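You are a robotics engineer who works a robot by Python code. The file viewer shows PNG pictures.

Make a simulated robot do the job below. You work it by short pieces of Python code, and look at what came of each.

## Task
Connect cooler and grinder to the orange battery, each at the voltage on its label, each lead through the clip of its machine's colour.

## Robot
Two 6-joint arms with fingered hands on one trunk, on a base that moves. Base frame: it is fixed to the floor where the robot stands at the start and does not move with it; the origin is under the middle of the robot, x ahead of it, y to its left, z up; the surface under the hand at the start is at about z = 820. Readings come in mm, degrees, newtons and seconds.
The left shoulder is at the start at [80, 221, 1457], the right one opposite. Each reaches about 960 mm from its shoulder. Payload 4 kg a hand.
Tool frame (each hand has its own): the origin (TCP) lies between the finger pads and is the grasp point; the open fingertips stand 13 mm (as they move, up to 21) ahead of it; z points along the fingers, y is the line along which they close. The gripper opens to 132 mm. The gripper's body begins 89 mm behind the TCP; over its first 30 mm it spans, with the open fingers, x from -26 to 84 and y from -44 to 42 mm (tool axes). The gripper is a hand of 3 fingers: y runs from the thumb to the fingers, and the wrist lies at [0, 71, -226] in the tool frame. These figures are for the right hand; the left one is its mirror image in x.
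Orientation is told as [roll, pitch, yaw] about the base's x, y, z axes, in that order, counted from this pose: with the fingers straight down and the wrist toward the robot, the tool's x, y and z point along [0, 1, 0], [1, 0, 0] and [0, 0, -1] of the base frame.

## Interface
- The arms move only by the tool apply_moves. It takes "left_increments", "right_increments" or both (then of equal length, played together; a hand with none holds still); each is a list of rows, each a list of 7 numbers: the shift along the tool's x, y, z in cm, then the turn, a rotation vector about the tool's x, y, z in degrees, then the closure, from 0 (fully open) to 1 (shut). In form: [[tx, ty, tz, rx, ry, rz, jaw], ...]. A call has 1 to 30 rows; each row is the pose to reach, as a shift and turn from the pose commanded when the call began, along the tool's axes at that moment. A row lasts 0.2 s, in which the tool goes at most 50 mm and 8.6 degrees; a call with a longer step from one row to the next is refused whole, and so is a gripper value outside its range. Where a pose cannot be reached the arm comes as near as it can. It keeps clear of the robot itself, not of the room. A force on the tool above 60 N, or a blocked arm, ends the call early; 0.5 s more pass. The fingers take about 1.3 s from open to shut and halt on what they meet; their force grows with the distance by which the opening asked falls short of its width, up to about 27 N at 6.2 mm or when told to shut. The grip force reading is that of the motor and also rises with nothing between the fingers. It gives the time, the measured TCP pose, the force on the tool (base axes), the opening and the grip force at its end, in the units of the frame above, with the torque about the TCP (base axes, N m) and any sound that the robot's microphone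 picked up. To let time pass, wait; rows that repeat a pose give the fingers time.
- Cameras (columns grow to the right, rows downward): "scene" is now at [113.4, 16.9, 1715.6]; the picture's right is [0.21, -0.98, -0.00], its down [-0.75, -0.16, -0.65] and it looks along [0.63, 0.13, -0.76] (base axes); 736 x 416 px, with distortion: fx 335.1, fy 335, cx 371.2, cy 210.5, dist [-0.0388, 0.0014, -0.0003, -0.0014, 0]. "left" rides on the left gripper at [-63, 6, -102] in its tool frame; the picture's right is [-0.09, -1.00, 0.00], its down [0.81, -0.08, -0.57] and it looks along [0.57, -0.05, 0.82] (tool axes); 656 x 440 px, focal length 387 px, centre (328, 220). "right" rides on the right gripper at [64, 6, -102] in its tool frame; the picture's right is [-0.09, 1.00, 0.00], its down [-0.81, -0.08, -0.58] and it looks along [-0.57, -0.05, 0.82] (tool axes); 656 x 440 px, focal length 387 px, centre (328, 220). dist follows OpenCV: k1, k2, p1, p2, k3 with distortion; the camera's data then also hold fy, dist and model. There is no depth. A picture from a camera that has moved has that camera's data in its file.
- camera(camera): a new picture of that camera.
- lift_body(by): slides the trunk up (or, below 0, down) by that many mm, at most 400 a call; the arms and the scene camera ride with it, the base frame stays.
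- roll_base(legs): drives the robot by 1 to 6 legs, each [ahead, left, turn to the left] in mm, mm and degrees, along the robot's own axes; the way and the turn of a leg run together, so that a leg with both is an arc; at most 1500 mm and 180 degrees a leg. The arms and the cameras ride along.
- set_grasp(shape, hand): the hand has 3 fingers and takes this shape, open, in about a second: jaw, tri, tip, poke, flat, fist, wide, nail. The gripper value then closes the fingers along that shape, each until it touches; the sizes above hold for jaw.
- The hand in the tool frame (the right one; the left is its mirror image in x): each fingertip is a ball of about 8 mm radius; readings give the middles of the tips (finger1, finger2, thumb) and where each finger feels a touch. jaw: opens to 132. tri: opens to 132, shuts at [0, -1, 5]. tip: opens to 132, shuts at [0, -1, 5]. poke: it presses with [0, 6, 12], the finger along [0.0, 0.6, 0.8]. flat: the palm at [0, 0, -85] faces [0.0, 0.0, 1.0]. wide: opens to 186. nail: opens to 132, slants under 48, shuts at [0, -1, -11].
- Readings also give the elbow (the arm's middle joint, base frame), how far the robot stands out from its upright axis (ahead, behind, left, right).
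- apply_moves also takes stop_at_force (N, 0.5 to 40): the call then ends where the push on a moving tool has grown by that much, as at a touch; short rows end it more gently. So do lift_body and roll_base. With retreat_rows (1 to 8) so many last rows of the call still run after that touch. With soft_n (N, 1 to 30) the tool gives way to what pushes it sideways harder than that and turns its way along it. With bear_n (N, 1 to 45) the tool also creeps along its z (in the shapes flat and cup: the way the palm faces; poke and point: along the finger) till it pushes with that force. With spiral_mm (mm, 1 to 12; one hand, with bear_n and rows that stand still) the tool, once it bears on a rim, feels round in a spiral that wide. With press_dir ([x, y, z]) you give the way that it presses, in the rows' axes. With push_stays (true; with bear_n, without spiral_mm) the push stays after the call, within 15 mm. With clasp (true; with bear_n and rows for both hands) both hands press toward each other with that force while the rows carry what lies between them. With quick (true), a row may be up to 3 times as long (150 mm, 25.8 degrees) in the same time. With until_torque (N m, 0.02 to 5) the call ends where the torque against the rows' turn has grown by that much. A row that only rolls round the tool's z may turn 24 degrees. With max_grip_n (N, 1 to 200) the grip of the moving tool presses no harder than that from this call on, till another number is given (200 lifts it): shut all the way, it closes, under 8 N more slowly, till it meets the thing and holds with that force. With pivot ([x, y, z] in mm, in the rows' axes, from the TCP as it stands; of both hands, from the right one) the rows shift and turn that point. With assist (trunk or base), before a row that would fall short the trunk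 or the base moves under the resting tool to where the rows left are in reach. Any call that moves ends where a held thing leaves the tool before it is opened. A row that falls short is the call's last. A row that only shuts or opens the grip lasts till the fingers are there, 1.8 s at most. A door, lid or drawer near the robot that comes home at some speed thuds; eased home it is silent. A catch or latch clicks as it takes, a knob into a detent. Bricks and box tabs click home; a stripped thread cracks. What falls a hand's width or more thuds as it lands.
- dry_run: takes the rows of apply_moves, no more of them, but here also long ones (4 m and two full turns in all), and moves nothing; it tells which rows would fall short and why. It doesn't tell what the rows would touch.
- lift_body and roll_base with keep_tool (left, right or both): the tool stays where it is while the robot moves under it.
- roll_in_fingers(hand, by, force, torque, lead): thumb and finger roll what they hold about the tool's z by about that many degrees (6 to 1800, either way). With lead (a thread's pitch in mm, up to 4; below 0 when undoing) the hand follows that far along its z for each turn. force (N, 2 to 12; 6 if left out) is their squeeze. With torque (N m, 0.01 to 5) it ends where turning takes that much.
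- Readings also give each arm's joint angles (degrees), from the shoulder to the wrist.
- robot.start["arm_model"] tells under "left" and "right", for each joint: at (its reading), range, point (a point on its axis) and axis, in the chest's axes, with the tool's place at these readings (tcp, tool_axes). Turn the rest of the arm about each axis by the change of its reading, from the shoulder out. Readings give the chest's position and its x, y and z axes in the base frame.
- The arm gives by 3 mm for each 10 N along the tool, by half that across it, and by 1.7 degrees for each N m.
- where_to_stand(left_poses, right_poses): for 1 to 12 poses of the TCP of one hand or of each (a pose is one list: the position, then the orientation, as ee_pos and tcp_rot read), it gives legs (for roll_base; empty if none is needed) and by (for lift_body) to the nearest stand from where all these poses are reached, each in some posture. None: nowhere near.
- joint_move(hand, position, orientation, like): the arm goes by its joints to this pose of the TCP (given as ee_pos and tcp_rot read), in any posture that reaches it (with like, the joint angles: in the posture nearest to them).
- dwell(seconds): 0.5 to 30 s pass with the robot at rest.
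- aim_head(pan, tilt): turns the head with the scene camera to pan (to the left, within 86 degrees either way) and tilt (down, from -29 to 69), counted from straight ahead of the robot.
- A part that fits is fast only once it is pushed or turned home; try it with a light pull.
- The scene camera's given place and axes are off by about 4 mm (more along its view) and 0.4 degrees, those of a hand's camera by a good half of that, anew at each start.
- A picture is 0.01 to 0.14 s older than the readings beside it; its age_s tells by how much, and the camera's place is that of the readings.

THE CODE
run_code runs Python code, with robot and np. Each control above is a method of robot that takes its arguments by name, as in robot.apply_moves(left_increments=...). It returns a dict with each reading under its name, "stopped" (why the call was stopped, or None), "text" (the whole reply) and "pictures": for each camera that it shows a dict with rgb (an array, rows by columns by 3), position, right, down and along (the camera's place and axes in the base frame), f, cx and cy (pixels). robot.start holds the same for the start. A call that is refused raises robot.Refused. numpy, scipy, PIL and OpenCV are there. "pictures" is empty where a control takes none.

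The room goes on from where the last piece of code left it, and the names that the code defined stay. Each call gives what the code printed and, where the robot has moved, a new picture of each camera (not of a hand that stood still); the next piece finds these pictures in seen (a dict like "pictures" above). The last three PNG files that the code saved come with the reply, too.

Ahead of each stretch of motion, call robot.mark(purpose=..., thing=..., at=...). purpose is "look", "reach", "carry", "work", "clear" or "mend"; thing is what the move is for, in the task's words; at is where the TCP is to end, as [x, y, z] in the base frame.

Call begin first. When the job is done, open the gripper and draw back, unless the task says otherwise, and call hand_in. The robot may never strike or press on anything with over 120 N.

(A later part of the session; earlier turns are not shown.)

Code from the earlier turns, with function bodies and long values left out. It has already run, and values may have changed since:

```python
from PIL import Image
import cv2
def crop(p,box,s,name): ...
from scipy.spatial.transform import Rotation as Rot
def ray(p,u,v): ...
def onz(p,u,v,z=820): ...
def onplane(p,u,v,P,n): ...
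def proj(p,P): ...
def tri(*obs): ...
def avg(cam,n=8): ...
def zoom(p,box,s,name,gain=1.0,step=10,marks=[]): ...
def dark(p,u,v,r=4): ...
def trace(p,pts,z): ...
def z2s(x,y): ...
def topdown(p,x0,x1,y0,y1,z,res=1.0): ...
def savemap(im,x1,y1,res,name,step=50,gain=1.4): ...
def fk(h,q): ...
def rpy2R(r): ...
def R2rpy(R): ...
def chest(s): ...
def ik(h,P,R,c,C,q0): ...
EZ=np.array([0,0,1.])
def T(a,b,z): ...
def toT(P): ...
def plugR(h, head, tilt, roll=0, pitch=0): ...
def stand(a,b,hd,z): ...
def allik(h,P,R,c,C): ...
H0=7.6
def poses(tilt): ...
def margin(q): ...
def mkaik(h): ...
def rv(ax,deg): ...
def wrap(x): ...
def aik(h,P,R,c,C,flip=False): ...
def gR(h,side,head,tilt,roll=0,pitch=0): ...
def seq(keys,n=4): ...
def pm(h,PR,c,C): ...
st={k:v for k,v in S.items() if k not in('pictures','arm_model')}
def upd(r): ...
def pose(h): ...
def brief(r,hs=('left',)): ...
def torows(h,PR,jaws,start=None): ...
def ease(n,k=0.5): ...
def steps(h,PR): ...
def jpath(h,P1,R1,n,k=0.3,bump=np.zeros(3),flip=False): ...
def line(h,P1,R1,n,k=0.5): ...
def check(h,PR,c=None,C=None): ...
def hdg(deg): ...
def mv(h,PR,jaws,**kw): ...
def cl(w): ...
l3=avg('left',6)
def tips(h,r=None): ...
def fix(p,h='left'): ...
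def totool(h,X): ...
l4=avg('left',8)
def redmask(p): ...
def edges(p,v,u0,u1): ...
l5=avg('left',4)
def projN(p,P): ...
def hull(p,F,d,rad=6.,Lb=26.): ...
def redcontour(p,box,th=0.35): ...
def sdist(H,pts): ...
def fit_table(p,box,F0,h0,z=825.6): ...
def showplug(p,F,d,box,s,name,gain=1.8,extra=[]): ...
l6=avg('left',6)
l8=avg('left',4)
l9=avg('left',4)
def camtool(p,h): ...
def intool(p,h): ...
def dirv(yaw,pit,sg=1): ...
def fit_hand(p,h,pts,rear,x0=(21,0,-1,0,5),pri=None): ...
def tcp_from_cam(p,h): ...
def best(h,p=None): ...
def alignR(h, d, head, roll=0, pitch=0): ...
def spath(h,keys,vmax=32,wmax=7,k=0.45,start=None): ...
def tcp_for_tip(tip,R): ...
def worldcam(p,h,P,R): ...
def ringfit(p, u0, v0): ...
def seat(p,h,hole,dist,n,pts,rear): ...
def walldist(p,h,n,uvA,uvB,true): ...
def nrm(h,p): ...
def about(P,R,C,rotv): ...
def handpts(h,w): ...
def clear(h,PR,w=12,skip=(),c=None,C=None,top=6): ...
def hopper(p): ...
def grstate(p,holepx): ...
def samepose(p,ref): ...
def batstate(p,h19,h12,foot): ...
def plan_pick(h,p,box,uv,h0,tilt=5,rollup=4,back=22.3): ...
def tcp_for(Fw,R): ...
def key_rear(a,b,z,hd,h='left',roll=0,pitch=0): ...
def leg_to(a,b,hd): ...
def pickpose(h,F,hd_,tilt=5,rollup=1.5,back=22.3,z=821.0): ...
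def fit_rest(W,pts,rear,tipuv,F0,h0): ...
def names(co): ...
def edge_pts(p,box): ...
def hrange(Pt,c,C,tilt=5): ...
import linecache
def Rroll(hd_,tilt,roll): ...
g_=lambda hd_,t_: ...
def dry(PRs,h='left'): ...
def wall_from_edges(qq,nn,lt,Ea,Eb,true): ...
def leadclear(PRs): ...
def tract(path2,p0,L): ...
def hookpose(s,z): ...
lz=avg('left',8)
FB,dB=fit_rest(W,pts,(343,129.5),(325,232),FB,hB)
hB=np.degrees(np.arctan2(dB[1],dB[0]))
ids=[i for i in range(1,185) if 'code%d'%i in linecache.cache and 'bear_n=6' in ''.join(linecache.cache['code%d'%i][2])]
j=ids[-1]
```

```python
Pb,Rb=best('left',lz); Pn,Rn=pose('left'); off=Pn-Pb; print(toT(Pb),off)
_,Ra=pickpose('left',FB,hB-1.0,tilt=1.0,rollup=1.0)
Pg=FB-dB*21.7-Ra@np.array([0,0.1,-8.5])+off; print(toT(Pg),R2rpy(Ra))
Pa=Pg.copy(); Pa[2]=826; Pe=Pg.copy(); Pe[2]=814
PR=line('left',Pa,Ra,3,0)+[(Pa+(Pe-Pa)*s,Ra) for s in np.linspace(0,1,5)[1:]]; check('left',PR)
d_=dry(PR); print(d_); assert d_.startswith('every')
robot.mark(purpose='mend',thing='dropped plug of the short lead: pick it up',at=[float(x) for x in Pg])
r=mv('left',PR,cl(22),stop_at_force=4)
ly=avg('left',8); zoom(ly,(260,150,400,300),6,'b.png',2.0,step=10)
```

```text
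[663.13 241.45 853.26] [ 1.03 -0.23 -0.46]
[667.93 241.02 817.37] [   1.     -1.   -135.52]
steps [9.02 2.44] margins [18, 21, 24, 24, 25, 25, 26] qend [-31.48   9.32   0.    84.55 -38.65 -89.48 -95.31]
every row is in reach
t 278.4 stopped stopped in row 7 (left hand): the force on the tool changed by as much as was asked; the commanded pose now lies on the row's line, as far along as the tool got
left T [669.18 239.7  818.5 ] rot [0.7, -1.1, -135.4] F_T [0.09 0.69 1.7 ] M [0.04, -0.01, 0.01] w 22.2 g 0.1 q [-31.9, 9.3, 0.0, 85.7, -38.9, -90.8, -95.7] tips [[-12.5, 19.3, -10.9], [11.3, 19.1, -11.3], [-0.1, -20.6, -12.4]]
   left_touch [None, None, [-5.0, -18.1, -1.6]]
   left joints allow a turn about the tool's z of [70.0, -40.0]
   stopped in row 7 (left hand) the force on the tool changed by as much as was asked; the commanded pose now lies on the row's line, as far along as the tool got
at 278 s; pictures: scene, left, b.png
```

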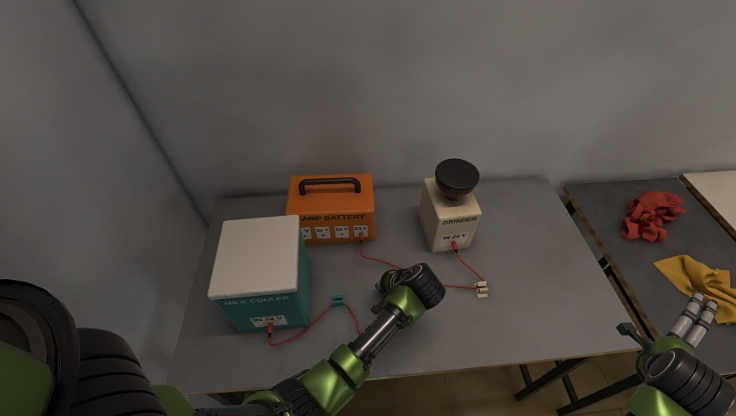

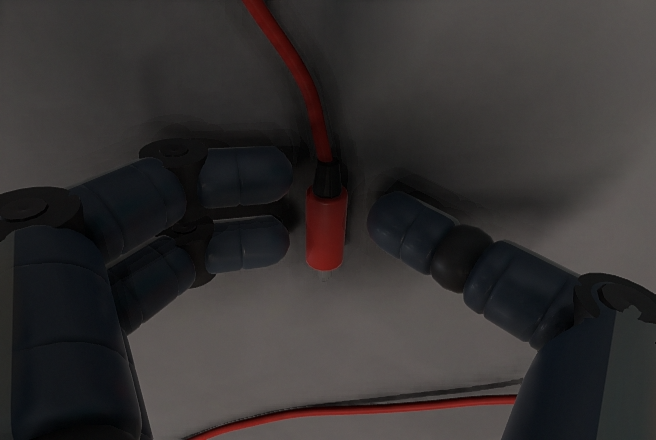

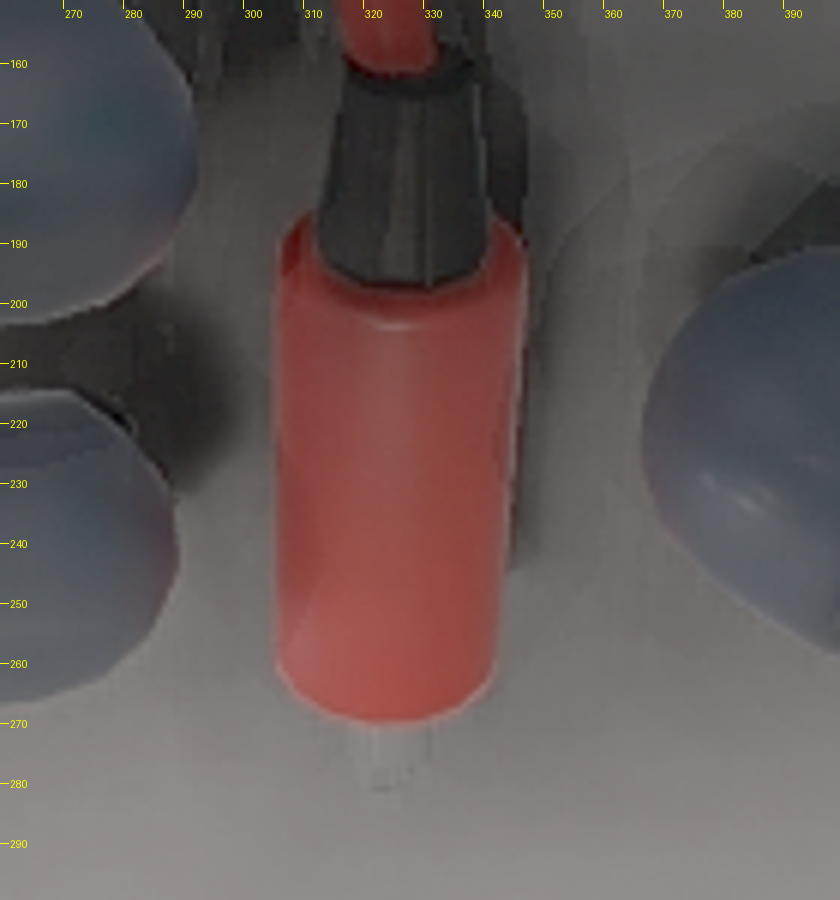

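```python
pts=[(305.3,196),(305,215),(305.2,238),(305.2,257),(307.5,263.5),(314,268),(324,270.3),(333,269),(339.5,264.5),(342.3,256),(343.8,238),(345.8,215),(347,196)]
F6,d6=fit_hand(ly,'left',pts,(327.5,162.5),x0=(22,0,-6,-4,3)); print([np.round(F6-d6*(F6[0]-x_)/d6[0],1)[1:].tolist() for x_ in (12,0,-12)])
Pn,Rn=pose('left'); nail=np.array([-5.0,-18.1,-1.6]); piv=Pn+Rn@nail
Rl=Rn@Rot.from_euler('x',1.5,degrees=True).as_matrix()
y0=(F6-d6*F6[0]/d6[0])[1]
Pl=piv-Rl@nail+Rn[:,1]*float(np.clip(y0-0.5,-1.3,1.3))+hdg(hB)*float(np.clip(F6[0]-21.7,-1.5,1.5)); print(toT(Pl-Pn))
rows=torows('left',[(Pl,Rl)]*8,[cl(22),cl(22),cl(16),1,1,1,1,1])
r=upd(robot.apply_moves(left_increments=rows,bear_n=6,max_grip_n=10)); brief(r)
ly=r['pictures'].get('left') or robot.camera(camera='left')['pictures']['left']
zoom(ly,(260,150,400,300),6,'b.png',2.0,step=10)
```

```text
fit [19.7, -0.25, -5.36, -3.17, 4.75] res [ 0.1 -0.2 -0.1 -0.1 -0.2  0.3  0.2 -0.1 -0.1 -0.1 -0.1 -0.2  0.1  0.
 -0.2  0.6  0.2]
[[0.2, -6.0], [0.8, -7.0], [1.5, -8.0]]
[-1.22  0.95 -0.47]
t 281.2 stopped None
left T [667.95 241.08 815.3 ] rot [1.2, 0.3, -135.4] F_T [-2.43 -0.08  6.  ] M [0.01, 0.05, -0.01] w 11.3 g 10.0 q [-32.6, 8.9, 0.0, 85.4, -40.2, -90.2, -94.4] tips [[-12.1, 11.8, -12.6], [11.6, 13.2, -12.1], [0.0, -11.8, -14.8]]
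   left_mean force [-0.74, -0.1, 4.62]
   left_touch [[-11.2, 9.5, -8.0], [10.7, 7.4, -9.7], [0.3, -5.5, -11.8]]
   right_mean force [-0.05, -0.08, 0.02]
   left joints allow a turn about the tool's z of [70.0, -40.0]
at 281 s; pictures: scene, left, b.png
```

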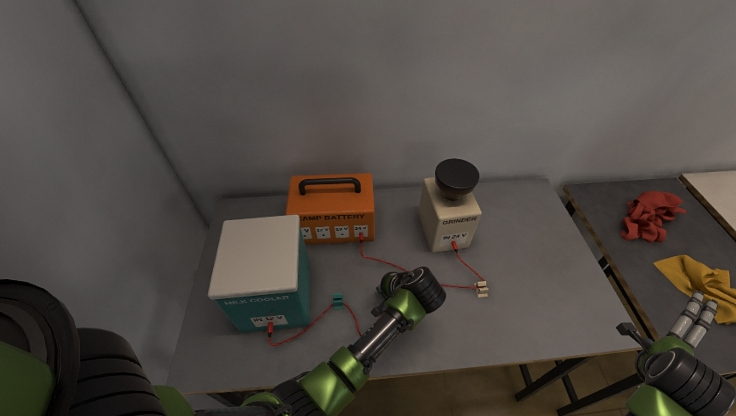

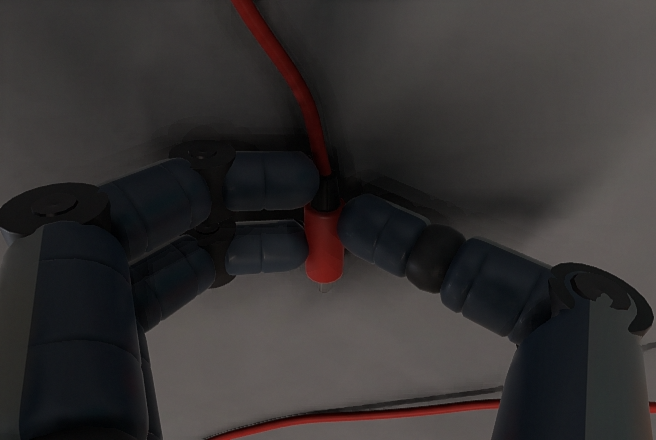

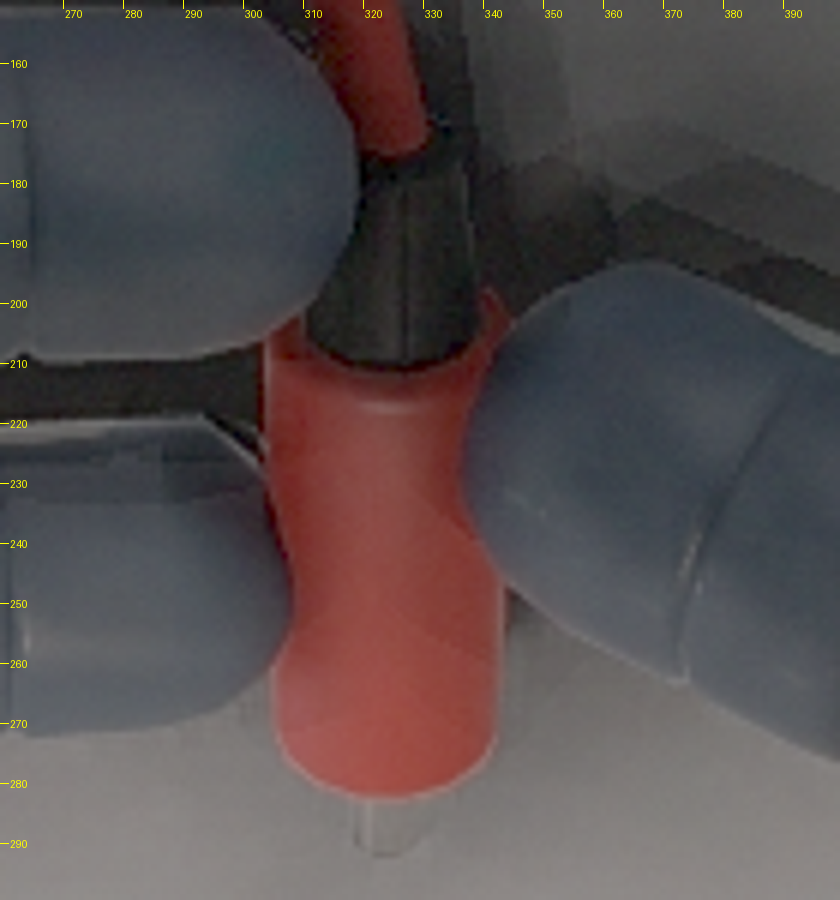

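```python
pts=[(303.3,207),(303.4,221),(305,265),(306,274),(312,280),(323,282.8),(333,281.3),(340,276.5),(342.5,267),(343.6,250),(344,201)]
Fh,dh=fit_hand(ly,'left',pts,(326,176),x0=(22,-1,-7.5,-3,4)); print([np.round(Fh-dh*(Fh[0]-x_)/dh[0],1)[1:].tolist() for x_ in (12,0,-12)])
Fh=Fh+np.array([0,0,2.5]); dh=dirv(-3.0,4.0)
def lippose(hd_,roll,pitch,a=711.5,b=381.5,z=850.7):
    R_=alignR('left',dh,H0+hd_,roll,pitch); return T(a,b,z)-R_@(Fh-dh*26),R_
for hd_ in (-20,-10,0,10,15):
    for pit in (5,10):
        P_,R_=lippose(hd_,20,pit); print(hd_,pit,toT(P_),aik('left',P_,R_,*chest(st)),dry([(P_,R_)]))
```

```text
fit [21.06, -0.39, -9.46, -3.94, 5.49] res [-0.3 -0.3  0.2 -0.2 -0.1  0.2 -0.  -0.3  0.1  0.1 -1.2 -0.2 -0.7  0.5
 -0.7]
[[0.2, -10.3], [1.1, -11.5], [1.9, -12.6]]
-20 5 [718.48 382.74 843.54] (array([ -23.96,    6.15,    0.  ,   86.31,  -60.59, -102.25,  -77.28]), np.float64(12.751524769718458)) every row is in reach
-20 10 [719.04 382.53 844.11] (array([ -24.74,    3.94,    0.  ,   88.44,  -61.55, -100.58,  -72.71]), np.float64(14.423757931897896)) every row is in reach
-10 5 [718.16 383.93 843.54] (array([ -23.18,   10.01,    0.  ,   81.42,  -59.36, -109.73,  -71.59]), np.float64(5.2700417292506785)) every row is in reach
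-10 10 [718.75 383.83 844.11] (array([ -24.21,    7.93,    0.  ,   83.55,  -60.51, -108.44,  -67.19]), np.float64(6.56441965001801)) every row is in reach
0 5 [717.63 385.05 843.54] (array([ -21.98,   13.79,    0.  ,   76.37,  -57.07, -116.55,  -65.4 ]), np.float64(-1.5543034289219833)) left hand would fall short: row 1 (row 1: joint 5 at its end (1 is at the shoulder); short by 10.0 mm and 4.0 degrees; the last pose is in reach with the trunk moved by 5
0 10 [718.23 385.05 844.11] (array([ -23.19,   11.88,    0.  ,   78.41,  -58.42, -115.59,  -61.19]), np.float64(-0.5892132935178296)) left hand would fall short: row 1 (row 1: joint 5 at its end (1 is at the shoulder); short by 4.0 mm and 2.0 degrees; the last pose is in reach with the trunk moved by 50
10 5 [716.92 386.06 843.54] (array([ -20.43,   17.43,    0.  ,   71.25,  -53.59, -122.69,  -58.5 ]), np.float64(-7.68924833888228)) left hand would fall short: row 1 (row 1: joint 5 at its end (1 is at the shoulder); short by 39.0 mm and 16.0 degrees; the last pose is in reach with the trunk moved by 
10 10 [717.51 386.16 844.11] (array([ -21.78,   15.73,    0.  ,   73.13,  -55.14, -122.01,  -54.48]), np.float64(-7.014255200619843)) left hand would fall short: row 1 (row 1: joint 5 at its end (1 is at the shoulder); short by 38.0 mm and 16.0 degrees; the last pose is in reach with the trunk moved by 
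15 5 [716.5  386.52 843.54] (array([ -19.55,   19.19,    0.  ,   68.7 ,  -51.36, -125.48,  -54.72]), np.float64(-10.478789974430299)) left hand would fall short: row 1 (row 1: joint 5 at its end (1 is at the shoulder); short by 51.0 mm and 23.0 degrees; the last pose is in reach with the trunk moved by 
15 10 [717.08 386.67 844.11] (array([ -20.95,   17.6 ,    0.  ,   70.47,  -53.  , -124.94,  -50.79]), np.float64(-9.935342915485606)) left hand would fall short: row 1 (row 1: joint 5 at its end (1 is at the shoulder); short by 49.0 mm and 22.0 degrees; the last pose is in reach with the trunk moved by
at 281 s; pictures: scene
```

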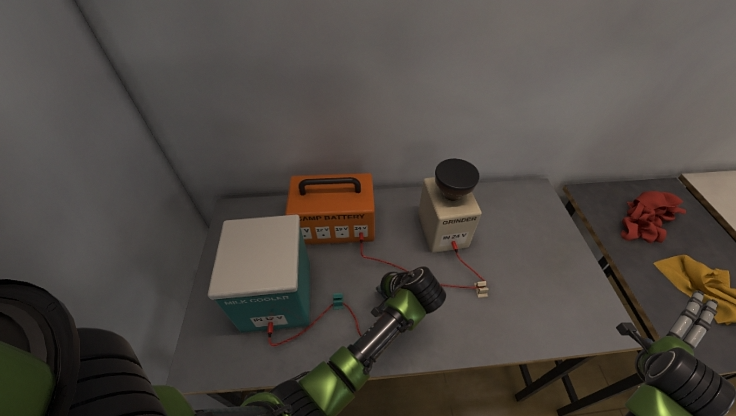

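```python
import shutil
def lipdist(X,a0=702.,b0=380.5,zt=844.6):
    # signed distance of table-frame points to the two lips
    poly=np.array([(2.75,zt-6.6),(10,zt),(13,zt),(13,822),(6,822),(6,zt-9)],np.float32); out=[]
    for x in X:
        d2=-cv2.pointPolygonTest(poly,(float(abs(x[0]-a0)),float(x[2])),True); db=max(b0-x[1],x[1]-b0-24)
        out.append(np.hypot(max(d2,0),max(db,0)) if (d2>0 or db>0) else max(d2,db))
    return np.array(out)
Fg,dg=np.array([21.5,-0.4,-7.0]),dirv(-3.5,8.5)
HP={'thumb':((0,-12.2,-13.3),8.5),'front':((11.6,13.3,-11.6),8),'rear':((-12,11.3,-12),8)}
NP={'thumbnail':[(x,-9.7,-2.5) for x in(-5,-2,2,5)],'frontnail':[(x,12,-1.3) for x in(7,12,17)],'rearnail':[(x,10,-1.7) for x in(-17,-12,-7)]}
def lipcheck(P_,R_,**kw):
    o={k:round(float(lipdist(toT(np.array([P_+R_@np.array(c)])),**kw)[0]-r_),1) for k,(c,r_) in HP.items()}
    o.update({k:round(float(lipdist(toT(P_+np.array(v)@R_.T),**kw).min()),1) for k,v in NP.items()}); return o
def lippose(hd_,roll,pitch,xs,F_,d_,a=713.5,b=382.5,z=850.6):
    R_=alignR('left',d_,H0+hd_,roll,pitch); return T(a,b,z)-R_@(F_-d_*(F_[0]-xs)/d_[0]),R_
for hd_ in (-15,-25,-32):
    for roll in (5,10,15,20):
        P_,R_=lippose(hd_,roll,0,-1,Fg,dg); print(hd_,roll,lipcheck(P_,R_),round(aik('left',P_,R_,*chest(st))[1]))
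    clear('left',[(P_,R_)],w=10,skip=('clipT','table'),top=2)
```

```text
-15 5 {'thumb': 2.3, 'front': 9.0, 'rear': 1.9, 'thumbnail': -0.6, 'frontnail': 11.3, 'rearnail': 0.9} 15
-15 10 {'thumb': 3.3, 'front': 8.6, 'rear': 1.3, 'thumbnail': -0.3, 'frontnail': 10.7, 'rearnail': -0.1} 13
-15 15 {'thumb': 4.3, 'front': 8.2, 'rear': 0.7, 'thumbnail': 0.8, 'frontnail': 10.0, 'rearnail': -0.8} 12
-15 20 {'thumb': 5.2, 'front': 7.7, 'rear': 0.1, 'thumbnail': 2.0, 'frontnail': 9.3, 'rearnail': -0.4} 10
clearance [((38.4, 'tm', 0), 'cool'), ((91.9, 'flange', 0), 'lid')]
-25 5 {'thumb': 3.0, 'front': 9.1, 'rear': 0.5, 'thumbnail': 1.5, 'frontnail': 11.5, 'rearnail': -0.9} 22
-25 10 {'thumb': 3.9, 'front': 8.7, 'rear': -0.1, 'thumbnail': 1.7, 'frontnail': 10.8, 'rearnail': -1.0} 21
-25 15 {'thumb': 4.8, 'front': 8.3, 'rear': -0.7, 'thumbnail': 2.1, 'frontnail': 10.1, 'rearnail': -0.8} 20
-25 20 {'thumb': 5.7, 'front': 7.9, 'rear': -1.2, 'thumbnail': 2.9, 'frontnail': 9.4, 'rearnail': -0.2} 18
clearance [((40.5, 'tm', 0), 'cool'), ((88.0, 'flange', 0), 'lid')]
-32 5 {'thumb': 3.6, 'front': 9.3, 'rear': 0.1, 'thumbnail': 2.8, 'frontnail': 11.7, 'rearnail': -0.8} 27
-32 10 {'thumb': 4.5, 'front': 8.9, 'rear': -0.5, 'thumbnail': 3.1, 'frontnail': 11.0, 'rearnail': -0.9} 26
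-32 15 {'thumb': 5.3, 'front': 8.4, 'rear': -1.0, 'thumbnail': 3.5, 'frontnail': 10.3, 'rearnail': -0.6} 25
-32 20 {'thumb': 6.1, 'front': 8.0, 'rear': -1.5, 'thumbnail': 4.1, 'frontnail': 9.5, 'rearnail': -0.6} 24
clearance [((42.7, 'tm', 0), 'cool'), ((84.9, 'flange', 0), 'lid')]
at 281 s; pictures: none, as the robot has not moved
```

```python
for a_,b_ in ((713.5,380.5),(690.5,380.5)):
  for hd_ in (-10,-18,-25,-35):
    for roll in (8,14,20):
        P_,R_=lippose(hd_,roll,0,-1.5,Fg,dg,a=a_,b=b_); print(a_,hd_,roll,lipcheck(P_,R_),round(aik('left',P_,R_,*chest(st))[1]))
```

```text
713.5 -10 8 {'thumb': 2.7, 'front': 10.6, 'rear': 3.9, 'thumbnail': -0.7, 'frontnail': 13.0, 'rearnail': 3.8} 10
713.5 -10 14 {'thumb': 4.0, 'front': 10.2, 'rear': 3.2, 'thumbnail': 0.6, 'frontnail': 12.2, 'rearnail': 2.5} 8
713.5 -10 20 {'thumb': 5.1, 'front': 9.7, 'rear': 2.5, 'thumbnail': 2.0, 'frontnail': 11.3, 'rearnail': 1.2} 7
713.5 -18 8 {'thumb': 3.2, 'front': 10.8, 'rear': 2.3, 'thumbnail': 0.6, 'frontnail': 13.2, 'rearnail': 1.6} 16
713.5 -18 14 {'thumb': 4.4, 'front': 10.4, 'rear': 1.6, 'thumbnail': 1.0, 'frontnail': 12.4, 'rearnail': 0.4} 14
713.5 -18 20 {'thumb': 5.5, 'front': 9.9, 'rear': 0.9, 'thumbnail': 2.2, 'frontnail': 11.5, 'rearnail': -0.0} 13
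713.5 -25 8 {'thumb': 3.7, 'front': 11.0, 'rear': 1.2, 'thumbnail': 2.1, 'frontnail': 13.4, 'rearnail': -0.3} 21
713.5 -25 14 {'thumb': 4.8, 'front': 10.5, 'rear': 0.5, 'thumbnail': 2.4, 'frontnail': 12.5, 'rearnail': -0.6} 20
713.5 -25 20 {'thumb': 5.8, 'front': 10.1, 'rear': -0.2, 'thumbnail': 3.2, 'frontnail': 11.7, 'rearnail': 0.1} 18
713.5 -35 8 {'thumb': 4.6, 'front': 11.2, 'rear': 0.1, 'thumbnail': 4.0, 'frontnail': 13.6, 'rearnail': -0.5} 29
713.5 -35 14 {'thumb': 5.5, 'front': 10.8, 'rear': -0.6, 'thumbnail': 4.4, 'frontnail': 12.8, 'rearnail': -0.3} 28
713.5 -35 20 {'thumb': 6.4, 'front': 10.3, 'rear': -1.2, 'thumbnail': 5.1, 'frontnail': 11.9, 'rearnail': 0.5} 27
690.5 -10 8 {'thumb': 2.7, 'front': 10.6, 'rear': 6.2, 'thumbnail': -0.7, 'frontnail': 11.8, 'rearnail': 7.7} 8
690.5 -10 14 {'thumb': 4.0, 'front': 10.1, 'rear': 5.8, 'thumbnail': 0.6, 'frontnail': 10.7, 'rearnail': 6.6} 6
690.5 -10 20 {'thumb': 5.1, 'front': 9.4, 'rear': 5.4, 'thumbnail': 2.0, 'frontnail': 9.6, 'rearnail': 5.6} 4
690.5 -18 8 {'thumb': 3.2, 'front': 10.8, 'rear': 6.1, 'thumbnail': -0.1, 'frontnail': 12.6, 'rearnail': 7.5} 14
690.5 -18 14 {'thumb': 4.4, 'front': 10.4, 'rear': 5.7, 'thumbnail': 1.0, 'frontnail': 11.6, 'rearnail': 6.5} 12
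690.5 -18 20 {'thumb': 5.5, 'front': 9.8, 'rear': 5.3, 'thumbnail': 2.2, 'frontnail': 10.5, 'rearnail': 5.5} 10
690.5 -25 8 {'thumb': 3.7, 'front': 11.0, 'rear': 6.0, 'thumbnail': 0.9, 'frontnail': 13.2, 'rearnail': 7.4} 19
690.5 -25 14 {'thumb': 4.8, 'front': 10.5, 'rear': 5.6, 'thumbnail': 2.0, 'frontnail': 12.2, 'rearnail': 6.4} 18
690.5 -25 20 {'thumb': 5.8, 'front': 10.1, 'rear': 5.2, 'thumbnail': 3.2, 'frontnail': 11.2, 'rearnail': 5.4} 16
690.5 -35 8 {'thumb': 4.6, 'front': 11.2, 'rear': 6.0, 'thumbnail': 2.2, 'frontnail': 13.6, 'rearnail': 7.2} 27
690.5 -35 14 {'thumb': 5.5, 'front': 10.8, 'rear': 5.6, 'thumbnail': 3.4, 'frontnail': 12.8, 'rearnail': 6.3} 26
690.5 -35 20 {'thumb': 6.4, 'front': 10.3, 'rear': 5.2, 'thumbnail': 4.6, 'frontnail': 11.8, 'rearnail': 5.3} 25
at 281 s; pictures: none, as the robot has not moved
```

```python
Pl_,Rl_=lippose(-30,18,0,-1.8,Fg,dg,a=690.5,b=381.5); print(toT(Pl_),R2rpy(Rl_),lipcheck(Pl_,Rl_))
Pn,Rn=pose('left')
first=[(Pn+T(0,0,4),Rn),(Pn+T(0.5,0.5,12),Rn)]
ks=[(Pn+T(4,14,32),Rroll(-48,3,3)),(T(684,325,864),Rroll(-38,7,13)),(Pl_+T(-1,-7,17),Rl_),(Pl_+T(0,0,9.5),Rl_)]
p3=first+spath('left',ks,vmax=22,wmax=6.5,k=0.4,start=first[-1]); print(len(p3)); check('left',p3); clear('left',p3[3:],w=10,top=3,skip=('clipT',))
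print([min(lipcheck(*x).values()) for x in p3])
d_=dry(p3); print(d_); assert d_.startswith('every')
robot.mark(purpose='mend',thing='plug of the short lead: seat it deeper in the fingers on the clip edge',at=[float(x) for x in Pl_])
r=mv('left',p3,1,max_grip_n=8)
lz=r['pictures'].get('left') or robot.camera(camera='left')['pictures']['left']
zoom(lz,(260,140,440,320),5.5,'a.png',2.0,step=10)
```

```text
[695.43 383.26 841.28] [   7.36   18.48 -116.05] {'thumb': 5.9, 'front': 9.6, 'rear': 4.9, 'thumbnail': 3.7, 'frontnail': 11.0, 'rearnail': 5.1}
11
steps [22.68  4.06] margins [25, 24, 22, 20, 18, 18, 17, 17, 18, 18, 20] qend [-25.31  -1.13   0.    96.82 -59.02 -94.94 -85.69]
clearance [((27.5, 'fd', 7), 'table'), ((41.9, 'tm', 7), 'cool'), ((78.9, 'flange', 7), 'lid')]
[123.9, 123.4, 116.8, 106.9, 91.9, 73.6, 55.5, 38.6, 24.5, 16.9, 6.3]
every row is in reach
t 283.9 stopped None
left T [694.5  382.61 848.8 ] rot [7.0, 18.8, -116.1] F_T [ 0.57  0.53 -0.2 ] M [0.02, 0.01, 0.0] w 7.2 g 7.7 q [-26.1, -1.8, 0.0, 97.6, -59.5, -95.6, -85.5] tips [[-11.0, 10.8, -10.9], [12.2, 12.0, -10.9], [0.3, -11.0, -13.6]]
   left_touch [[-11.2, 5.1, -9.0], [11.1, 5.5, -8.7], [-0.2, -5.5, -11.5]]
   left joints allow a turn about the tool's z of [80.0, -30.0]
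at 284 s; pictures: scene, left, a.png
```

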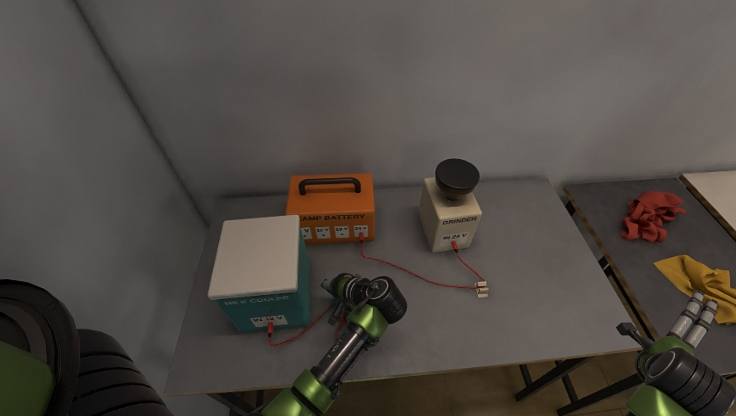

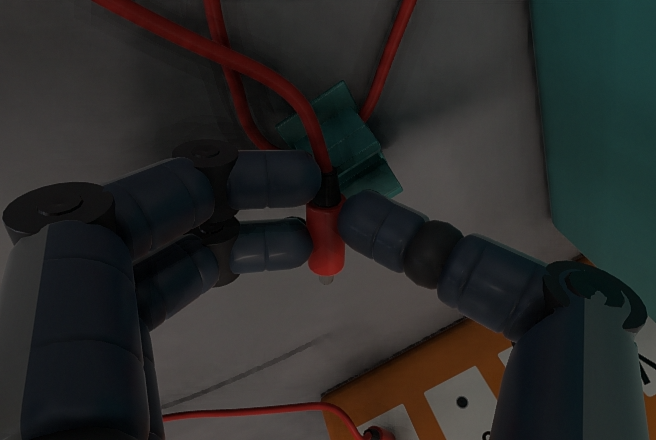

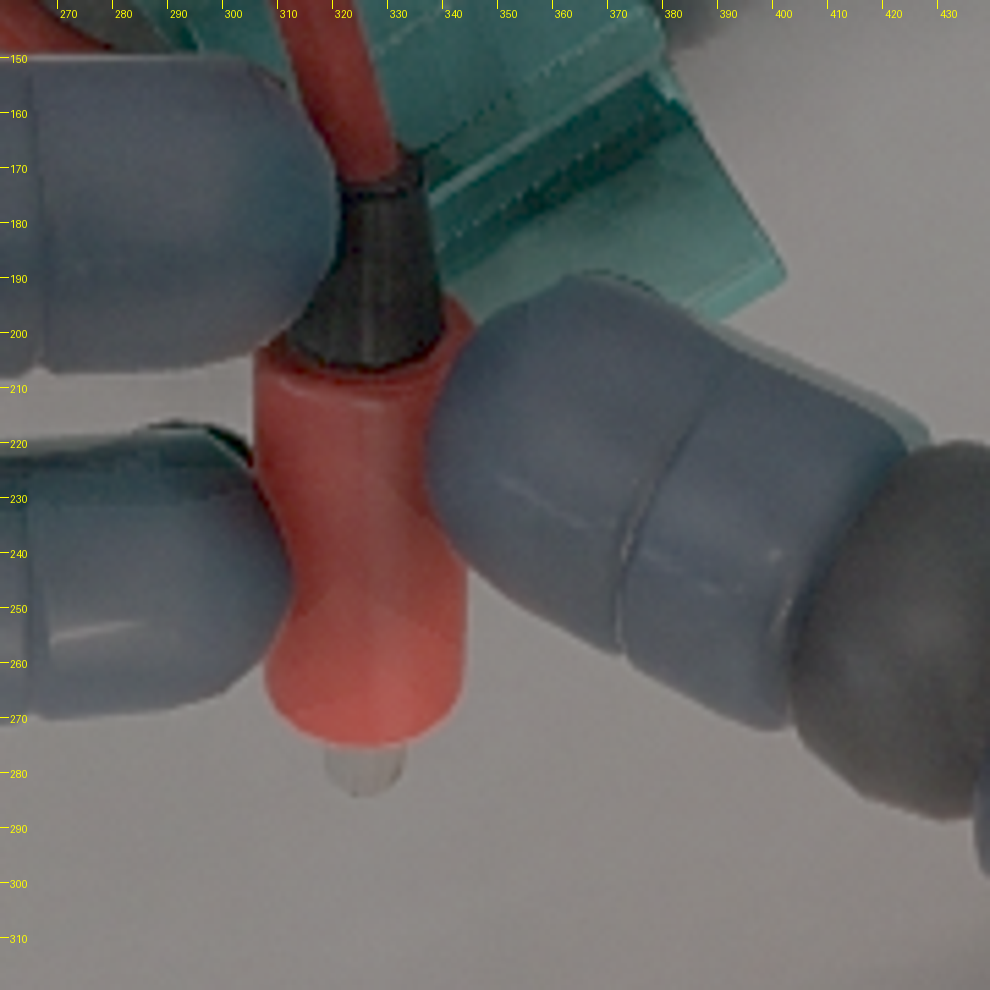

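```python
pts=[(305.7,207),(305.8,220),(307.7,262),(309,268),(315,273),(325,275.5),(335,273.8),(341.5,269),(343.8,260),(344.5,246),(345.8,200)]
Fh,dh=fit_hand(lz,'left',pts,(328,170),x0=(21.5,-1,-5.5,-3.5,4.5)); print([np.round(Fh-dh*(Fh[0]-x_)/dh[0],1)[1:].tolist() for x_ in (12,0,-12)])
Pb,Rb=best('left',lz); W=worldcam(lz,'left',Pb,Rb); Pn,Rn=pose('left'); print(toT(Pb),Pn-Pb)
mk=[proj(W,T(a_,b_,z_)) for b_ in (380.5,404.5) for a_,z_ in ((689,844.6),(692,844.6),(699.25,838),(704.75,838),(712,844.6),(715,844.6))]
zoom(lz,(265,70,415,215),7,'a.png',2.4,step=10,marks=mk); print(np.round(mk,1))
```

```text
fit [22.32, -1.1, -4.87, -4.5, 4.66] res [-0.1 -0.4  0.3 -0.1  0.1  0.2 -0.  -0.1 -0.   0.1  0.3 -0.9  0.1  0.1
  0.2]
[[-0.3, -5.7], [0.7, -6.7], [1.6, -7.7]]
[693.87 382.42 849.63] [ 0.6   0.27 -0.83]
[[311.1 183. ]
 [315.7 188.7]
 [320.1 189.6]
 [327.4 198.8]
 [342.4 222.2]
 [346.  226.6]
 [377.1 139.9]
 [380.6 146.5]
 [380.2 150.6]
 [385.9 161.2]
 [401.  185.3]
 [403.7 190.4]]
at 284 s; pictures: a.png
```

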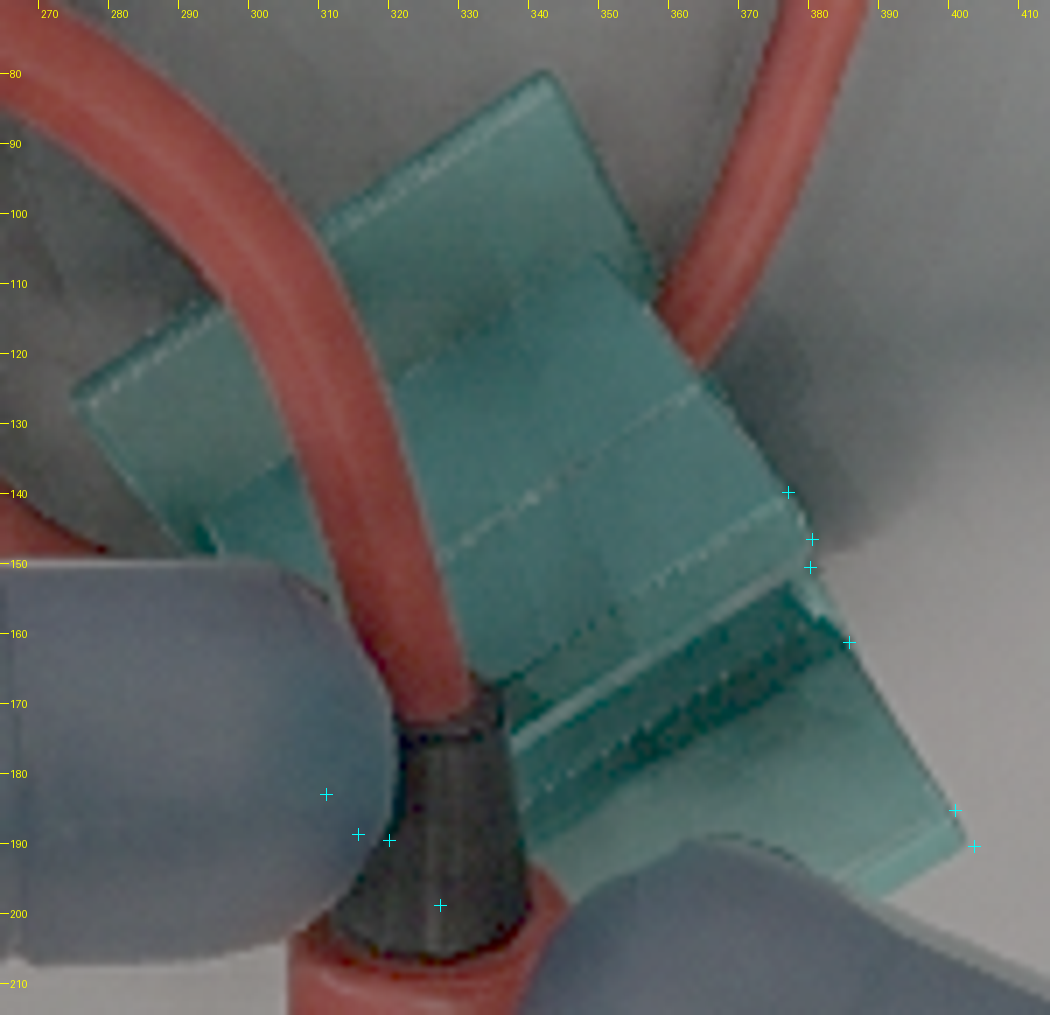

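```python
Fs_=Fh+np.array([-0.4,0,-0.5]); Xs_=Fs_-dh*(Fs_[0]+2.0)/dh[0]
cur=toT(Pb+Rb@Xs_); print('axis point now',cur,'plug dir',toT(Rb@dh))
dv=T(690.6,381.0,850.6)-T(*cur); print(toT(dv))
hz=dv*np.array([1,1,0]); 
PR=[(Pn+hz*min(1,s*2)+EZ*dv[2]*s,Rn) for s in (0.3,0.6,0.85,1.0)]+[(Pn+hz+EZ*(dv[2]-e_),Rn) for e_ in (0.5,1.0)]
robot.mark(purpose='mend',thing='plug of the short lead: seat it deeper in the fingers on the clip edge',at=[float(x) for x in PR[-1][0]])
r=mv('left',PR,1,stop_at_force=1.5)
lz=r['pictures'].get('left') or robot.camera(camera='left')['pictures']['left']
zoom(lz,(270,140,420,300),6,'a.png',2.2,step=10)
```

```text
axis point now [689.8  381.51 856.02] plug dir [ 0.86 -0.5   0.06]
[ 0.8  -0.51 -5.42]
t 285.6 stopped stopped in row 6 (left hand): the force on the tool changed by as much as was asked; the commanded pose now lies on the row's line, as far along as the tool got
left T [694.93 383.56 845.4 ] rot [7.0, 18.8, -116.1] F_T [-0.21 -0.07 -0.1 ] M [0.0, 0.02, -0.01] w 7.2 g 7.2 q [-26.0, -1.6, 0.0, 96.7, -59.5, -95.2, -85.0] tips [[-11.0, 10.8, -10.9], [12.2, 12.0, -10.9], [0.3, -11.0, -13.6]]
   left_touch [[-11.1, 4.2, -8.8], [11.1, 6.1, -9.3], [0.3, -4.6, -10.7]]
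   left joints allow a turn about the tool's z of [80.0, -30.0]
   stopped in row 6 (left hand) the force on the tool changed by as much as was asked; the commanded pose now lies on the row's line, as far along as the tool got
at 286 s; pictures: scene, left, a.png
```

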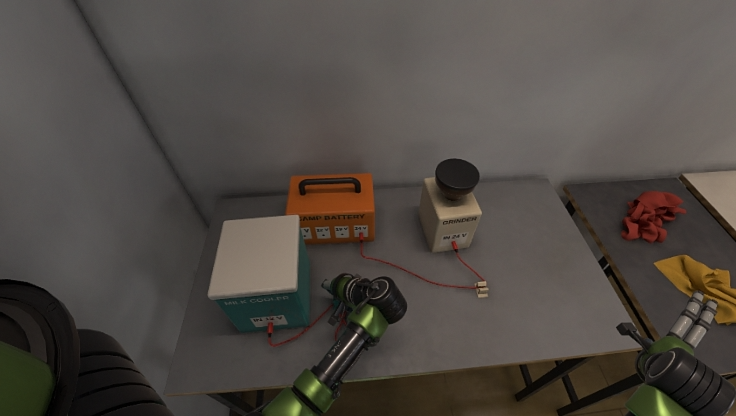

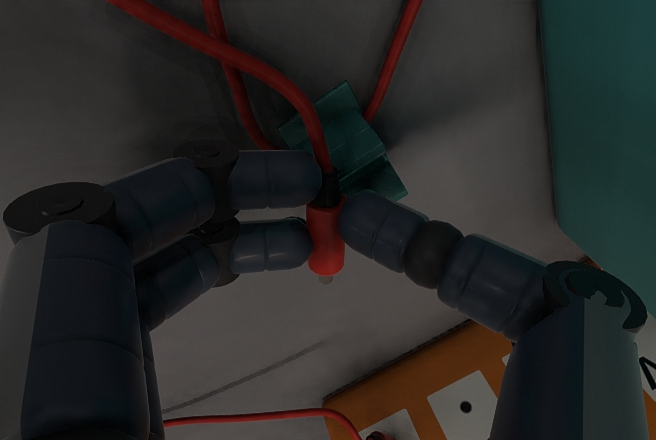

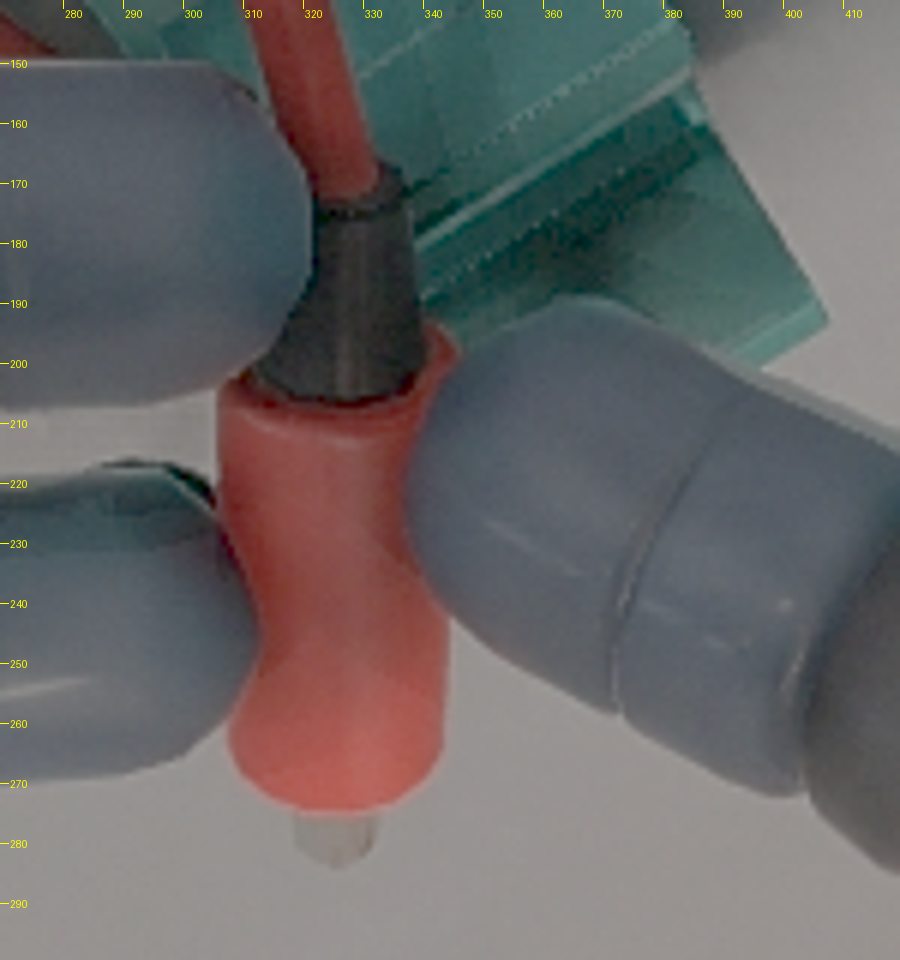

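```python
Pb,Rb=best('left',lz); W=worldcam(lz,'left',Pb,Rb); Pn,Rn=pose('left'); print(toT(Pb),Pn-Pb)
mk=[proj(W,T(a_,b_,z_)) for b_ in (404.5,) for a_,z_ in ((689,844.6),(692,844.6),(699.25,838),(704.75,838),(712,844.6),(715,844.6))]
print(np.round(mk,1)); zoom(lz,(265,70,415,215),7,'a.png',2.4,step=10,marks=mk)
print('axis point now',toT(Pb+Rb@Xs_),'corner in tool',[(np.round((T(a_,380.5,844.6)-Pb)@Rb,1)).tolist() for a_ in (689,692)],lipcheck(Pb-EZ*3,Rb))
```

```text
[694.98 382.71 845.64] [-0.16  0.84 -0.24]
[[380.3 144.9]
 [383.8 151.6]
 [383.2 155.4]
 [388.9 166.1]
 [404.4 190.8]
 [407.1 196. ]]
axis point now [690.91 381.8  852.03] corner in tool [[-3.6, 5.2, -1.1], [-1.2, 3.6, -0.3]] {'thumb': 7.0, 'front': 10.5, 'rear': 5.8, 'thumbnail': 4.4, 'frontnail': 11.6, 'rearnail': 5.7}
at 286 s; pictures: a.png
```

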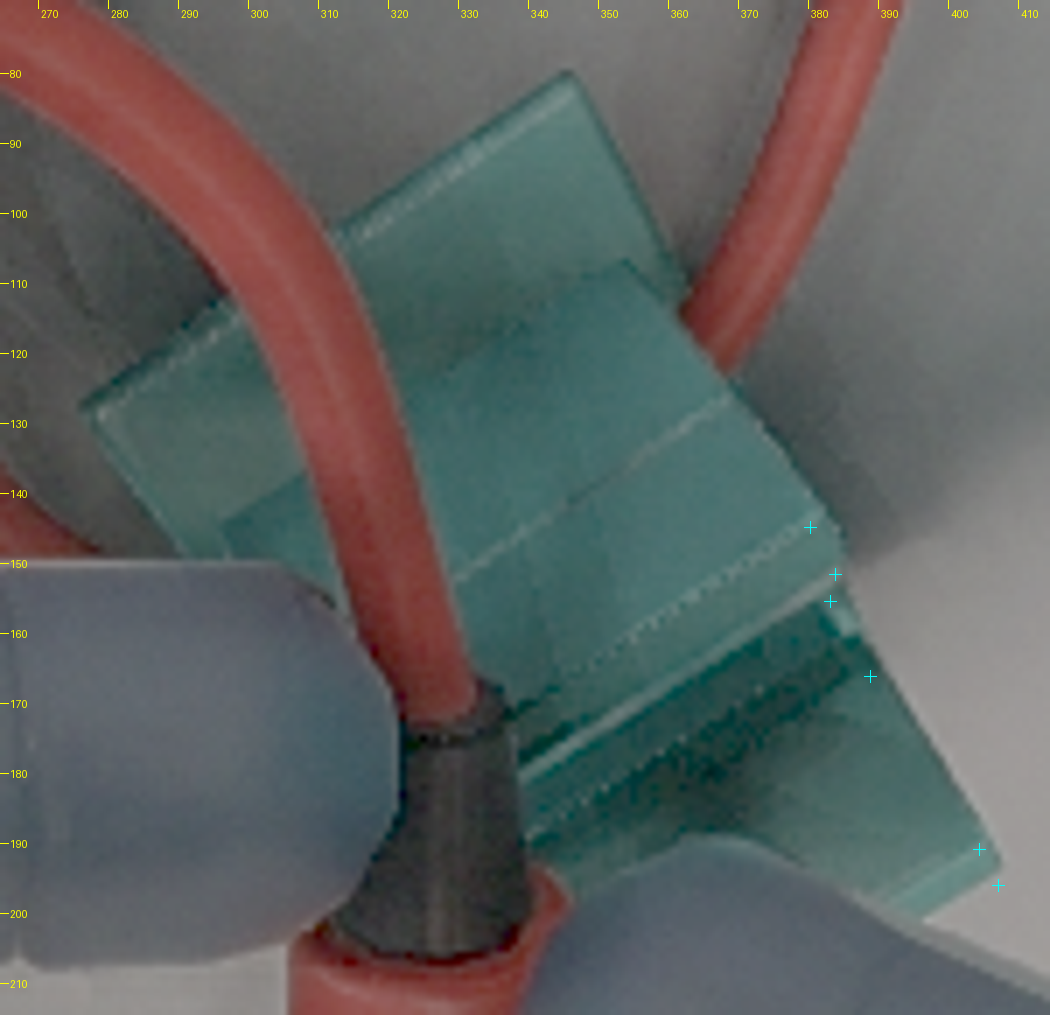

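```python
Pn,Rn=pose('left')
PR=[(Pn-EZ*e_,Rn) for e_ in (1.2,2.0,2.8,3.5,4.2,4.2)]
r=mv('left',PR,1,max_grip_n=3)
lz=r['pictures'].get('left') or robot.camera(camera='left')['pictures']['left']
zoom(lz,(270,140,420,300),6,'a.png',2.2,step=10)
```

```text
t 286.9 stopped None
left T [696.26 382.17 845.5 ] rot [7.2, 18.9, -116.2] F_T [1.84 0.16 7.3 ] M [0.0, 0.04, 0.03] w 7.6 g 3.1 q [-26.0, -1.5, 0.0, 96.3, -59.5, -94.9, -84.6] tips [[-11.5, 10.4, -11.8], [12.2, 12.0, -10.9], [0.4, -12.1, -12.7]]
   left_touch [[-11.3, 3.6, -11.5], [12.2, 5.2, -9.4], [0.7, -6.0, -10.3]]
   left joints allow a turn about the tool's z of [80.0, -30.0]
at 287 s; pictures: scene, a.png
```

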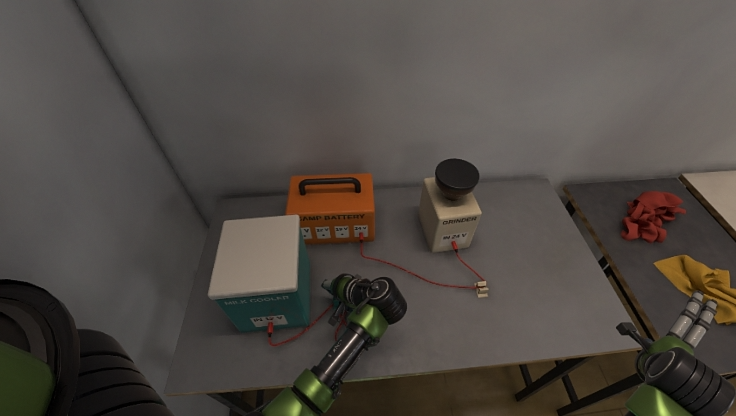

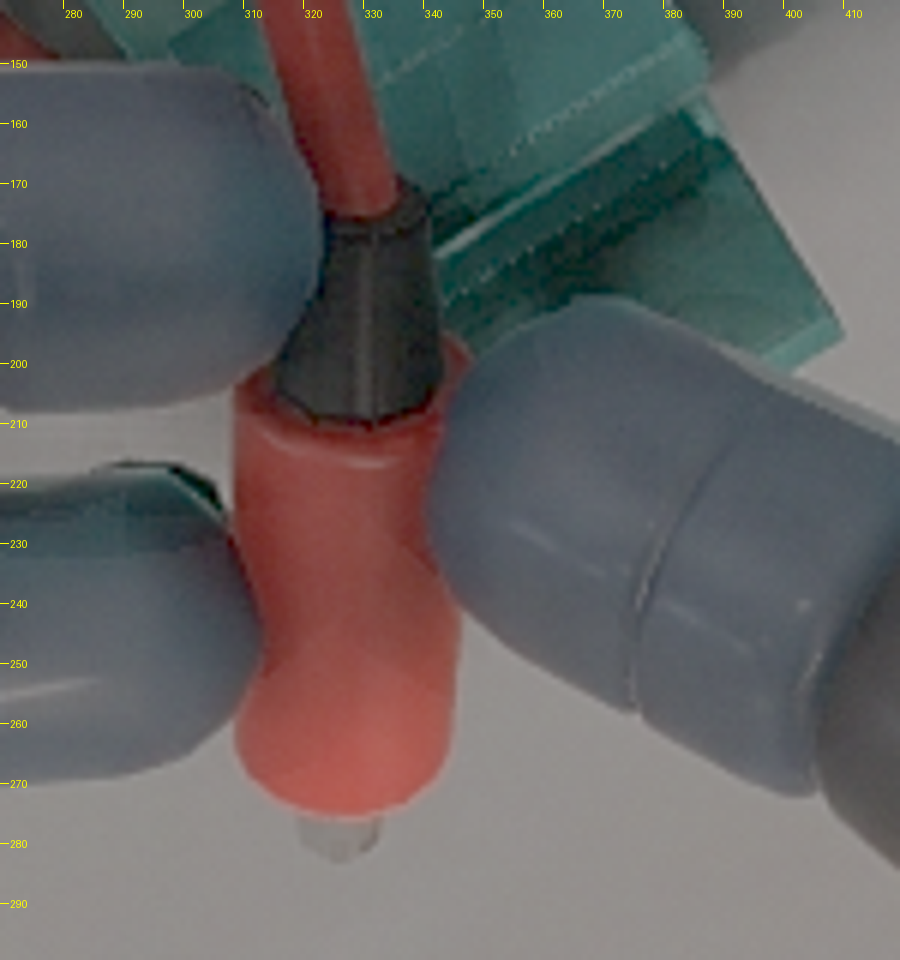

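```python
r=upd(robot.apply_moves(left_increments=[[0,0,0,0,0,0,1]]*3,max_grip_n=1.6)); brief(r)
lz=r['pictures'].get('left') or robot.camera(camera='left')['pictures']['left']
zoom(lz,(270,140,420,300),6,'a.png',2.2,step=10)
```

```text
t 287.6 stopped None
left T [695.65 382.15 843.5 ] rot [7.2, 18.9, -116.2] F_T [1.69 0.58 5.6 ] M [0.0, 0.02, -0.04] w 7.7 g 2.0 q [-26.0, -1.5, 0.0, 96.2, -59.5, -94.9, -84.6] tips [[-11.5, 10.4, -11.8], [12.2, 12.0, -10.9], [-0.1, -13.1, -11.8]]
   left_mean force [0.63, 0.33, 6.68]
   left_touch [[-10.9, 5.1, -11.2], [10.6, 4.9, -9.2], [0.3, -6.0, -11.3]]
   right_mean force [0.16, 0.19, 0.26]
   left joints allow a turn about the tool's z of [80.0, -30.0]
at 288 s; pictures: scene, a.png
```

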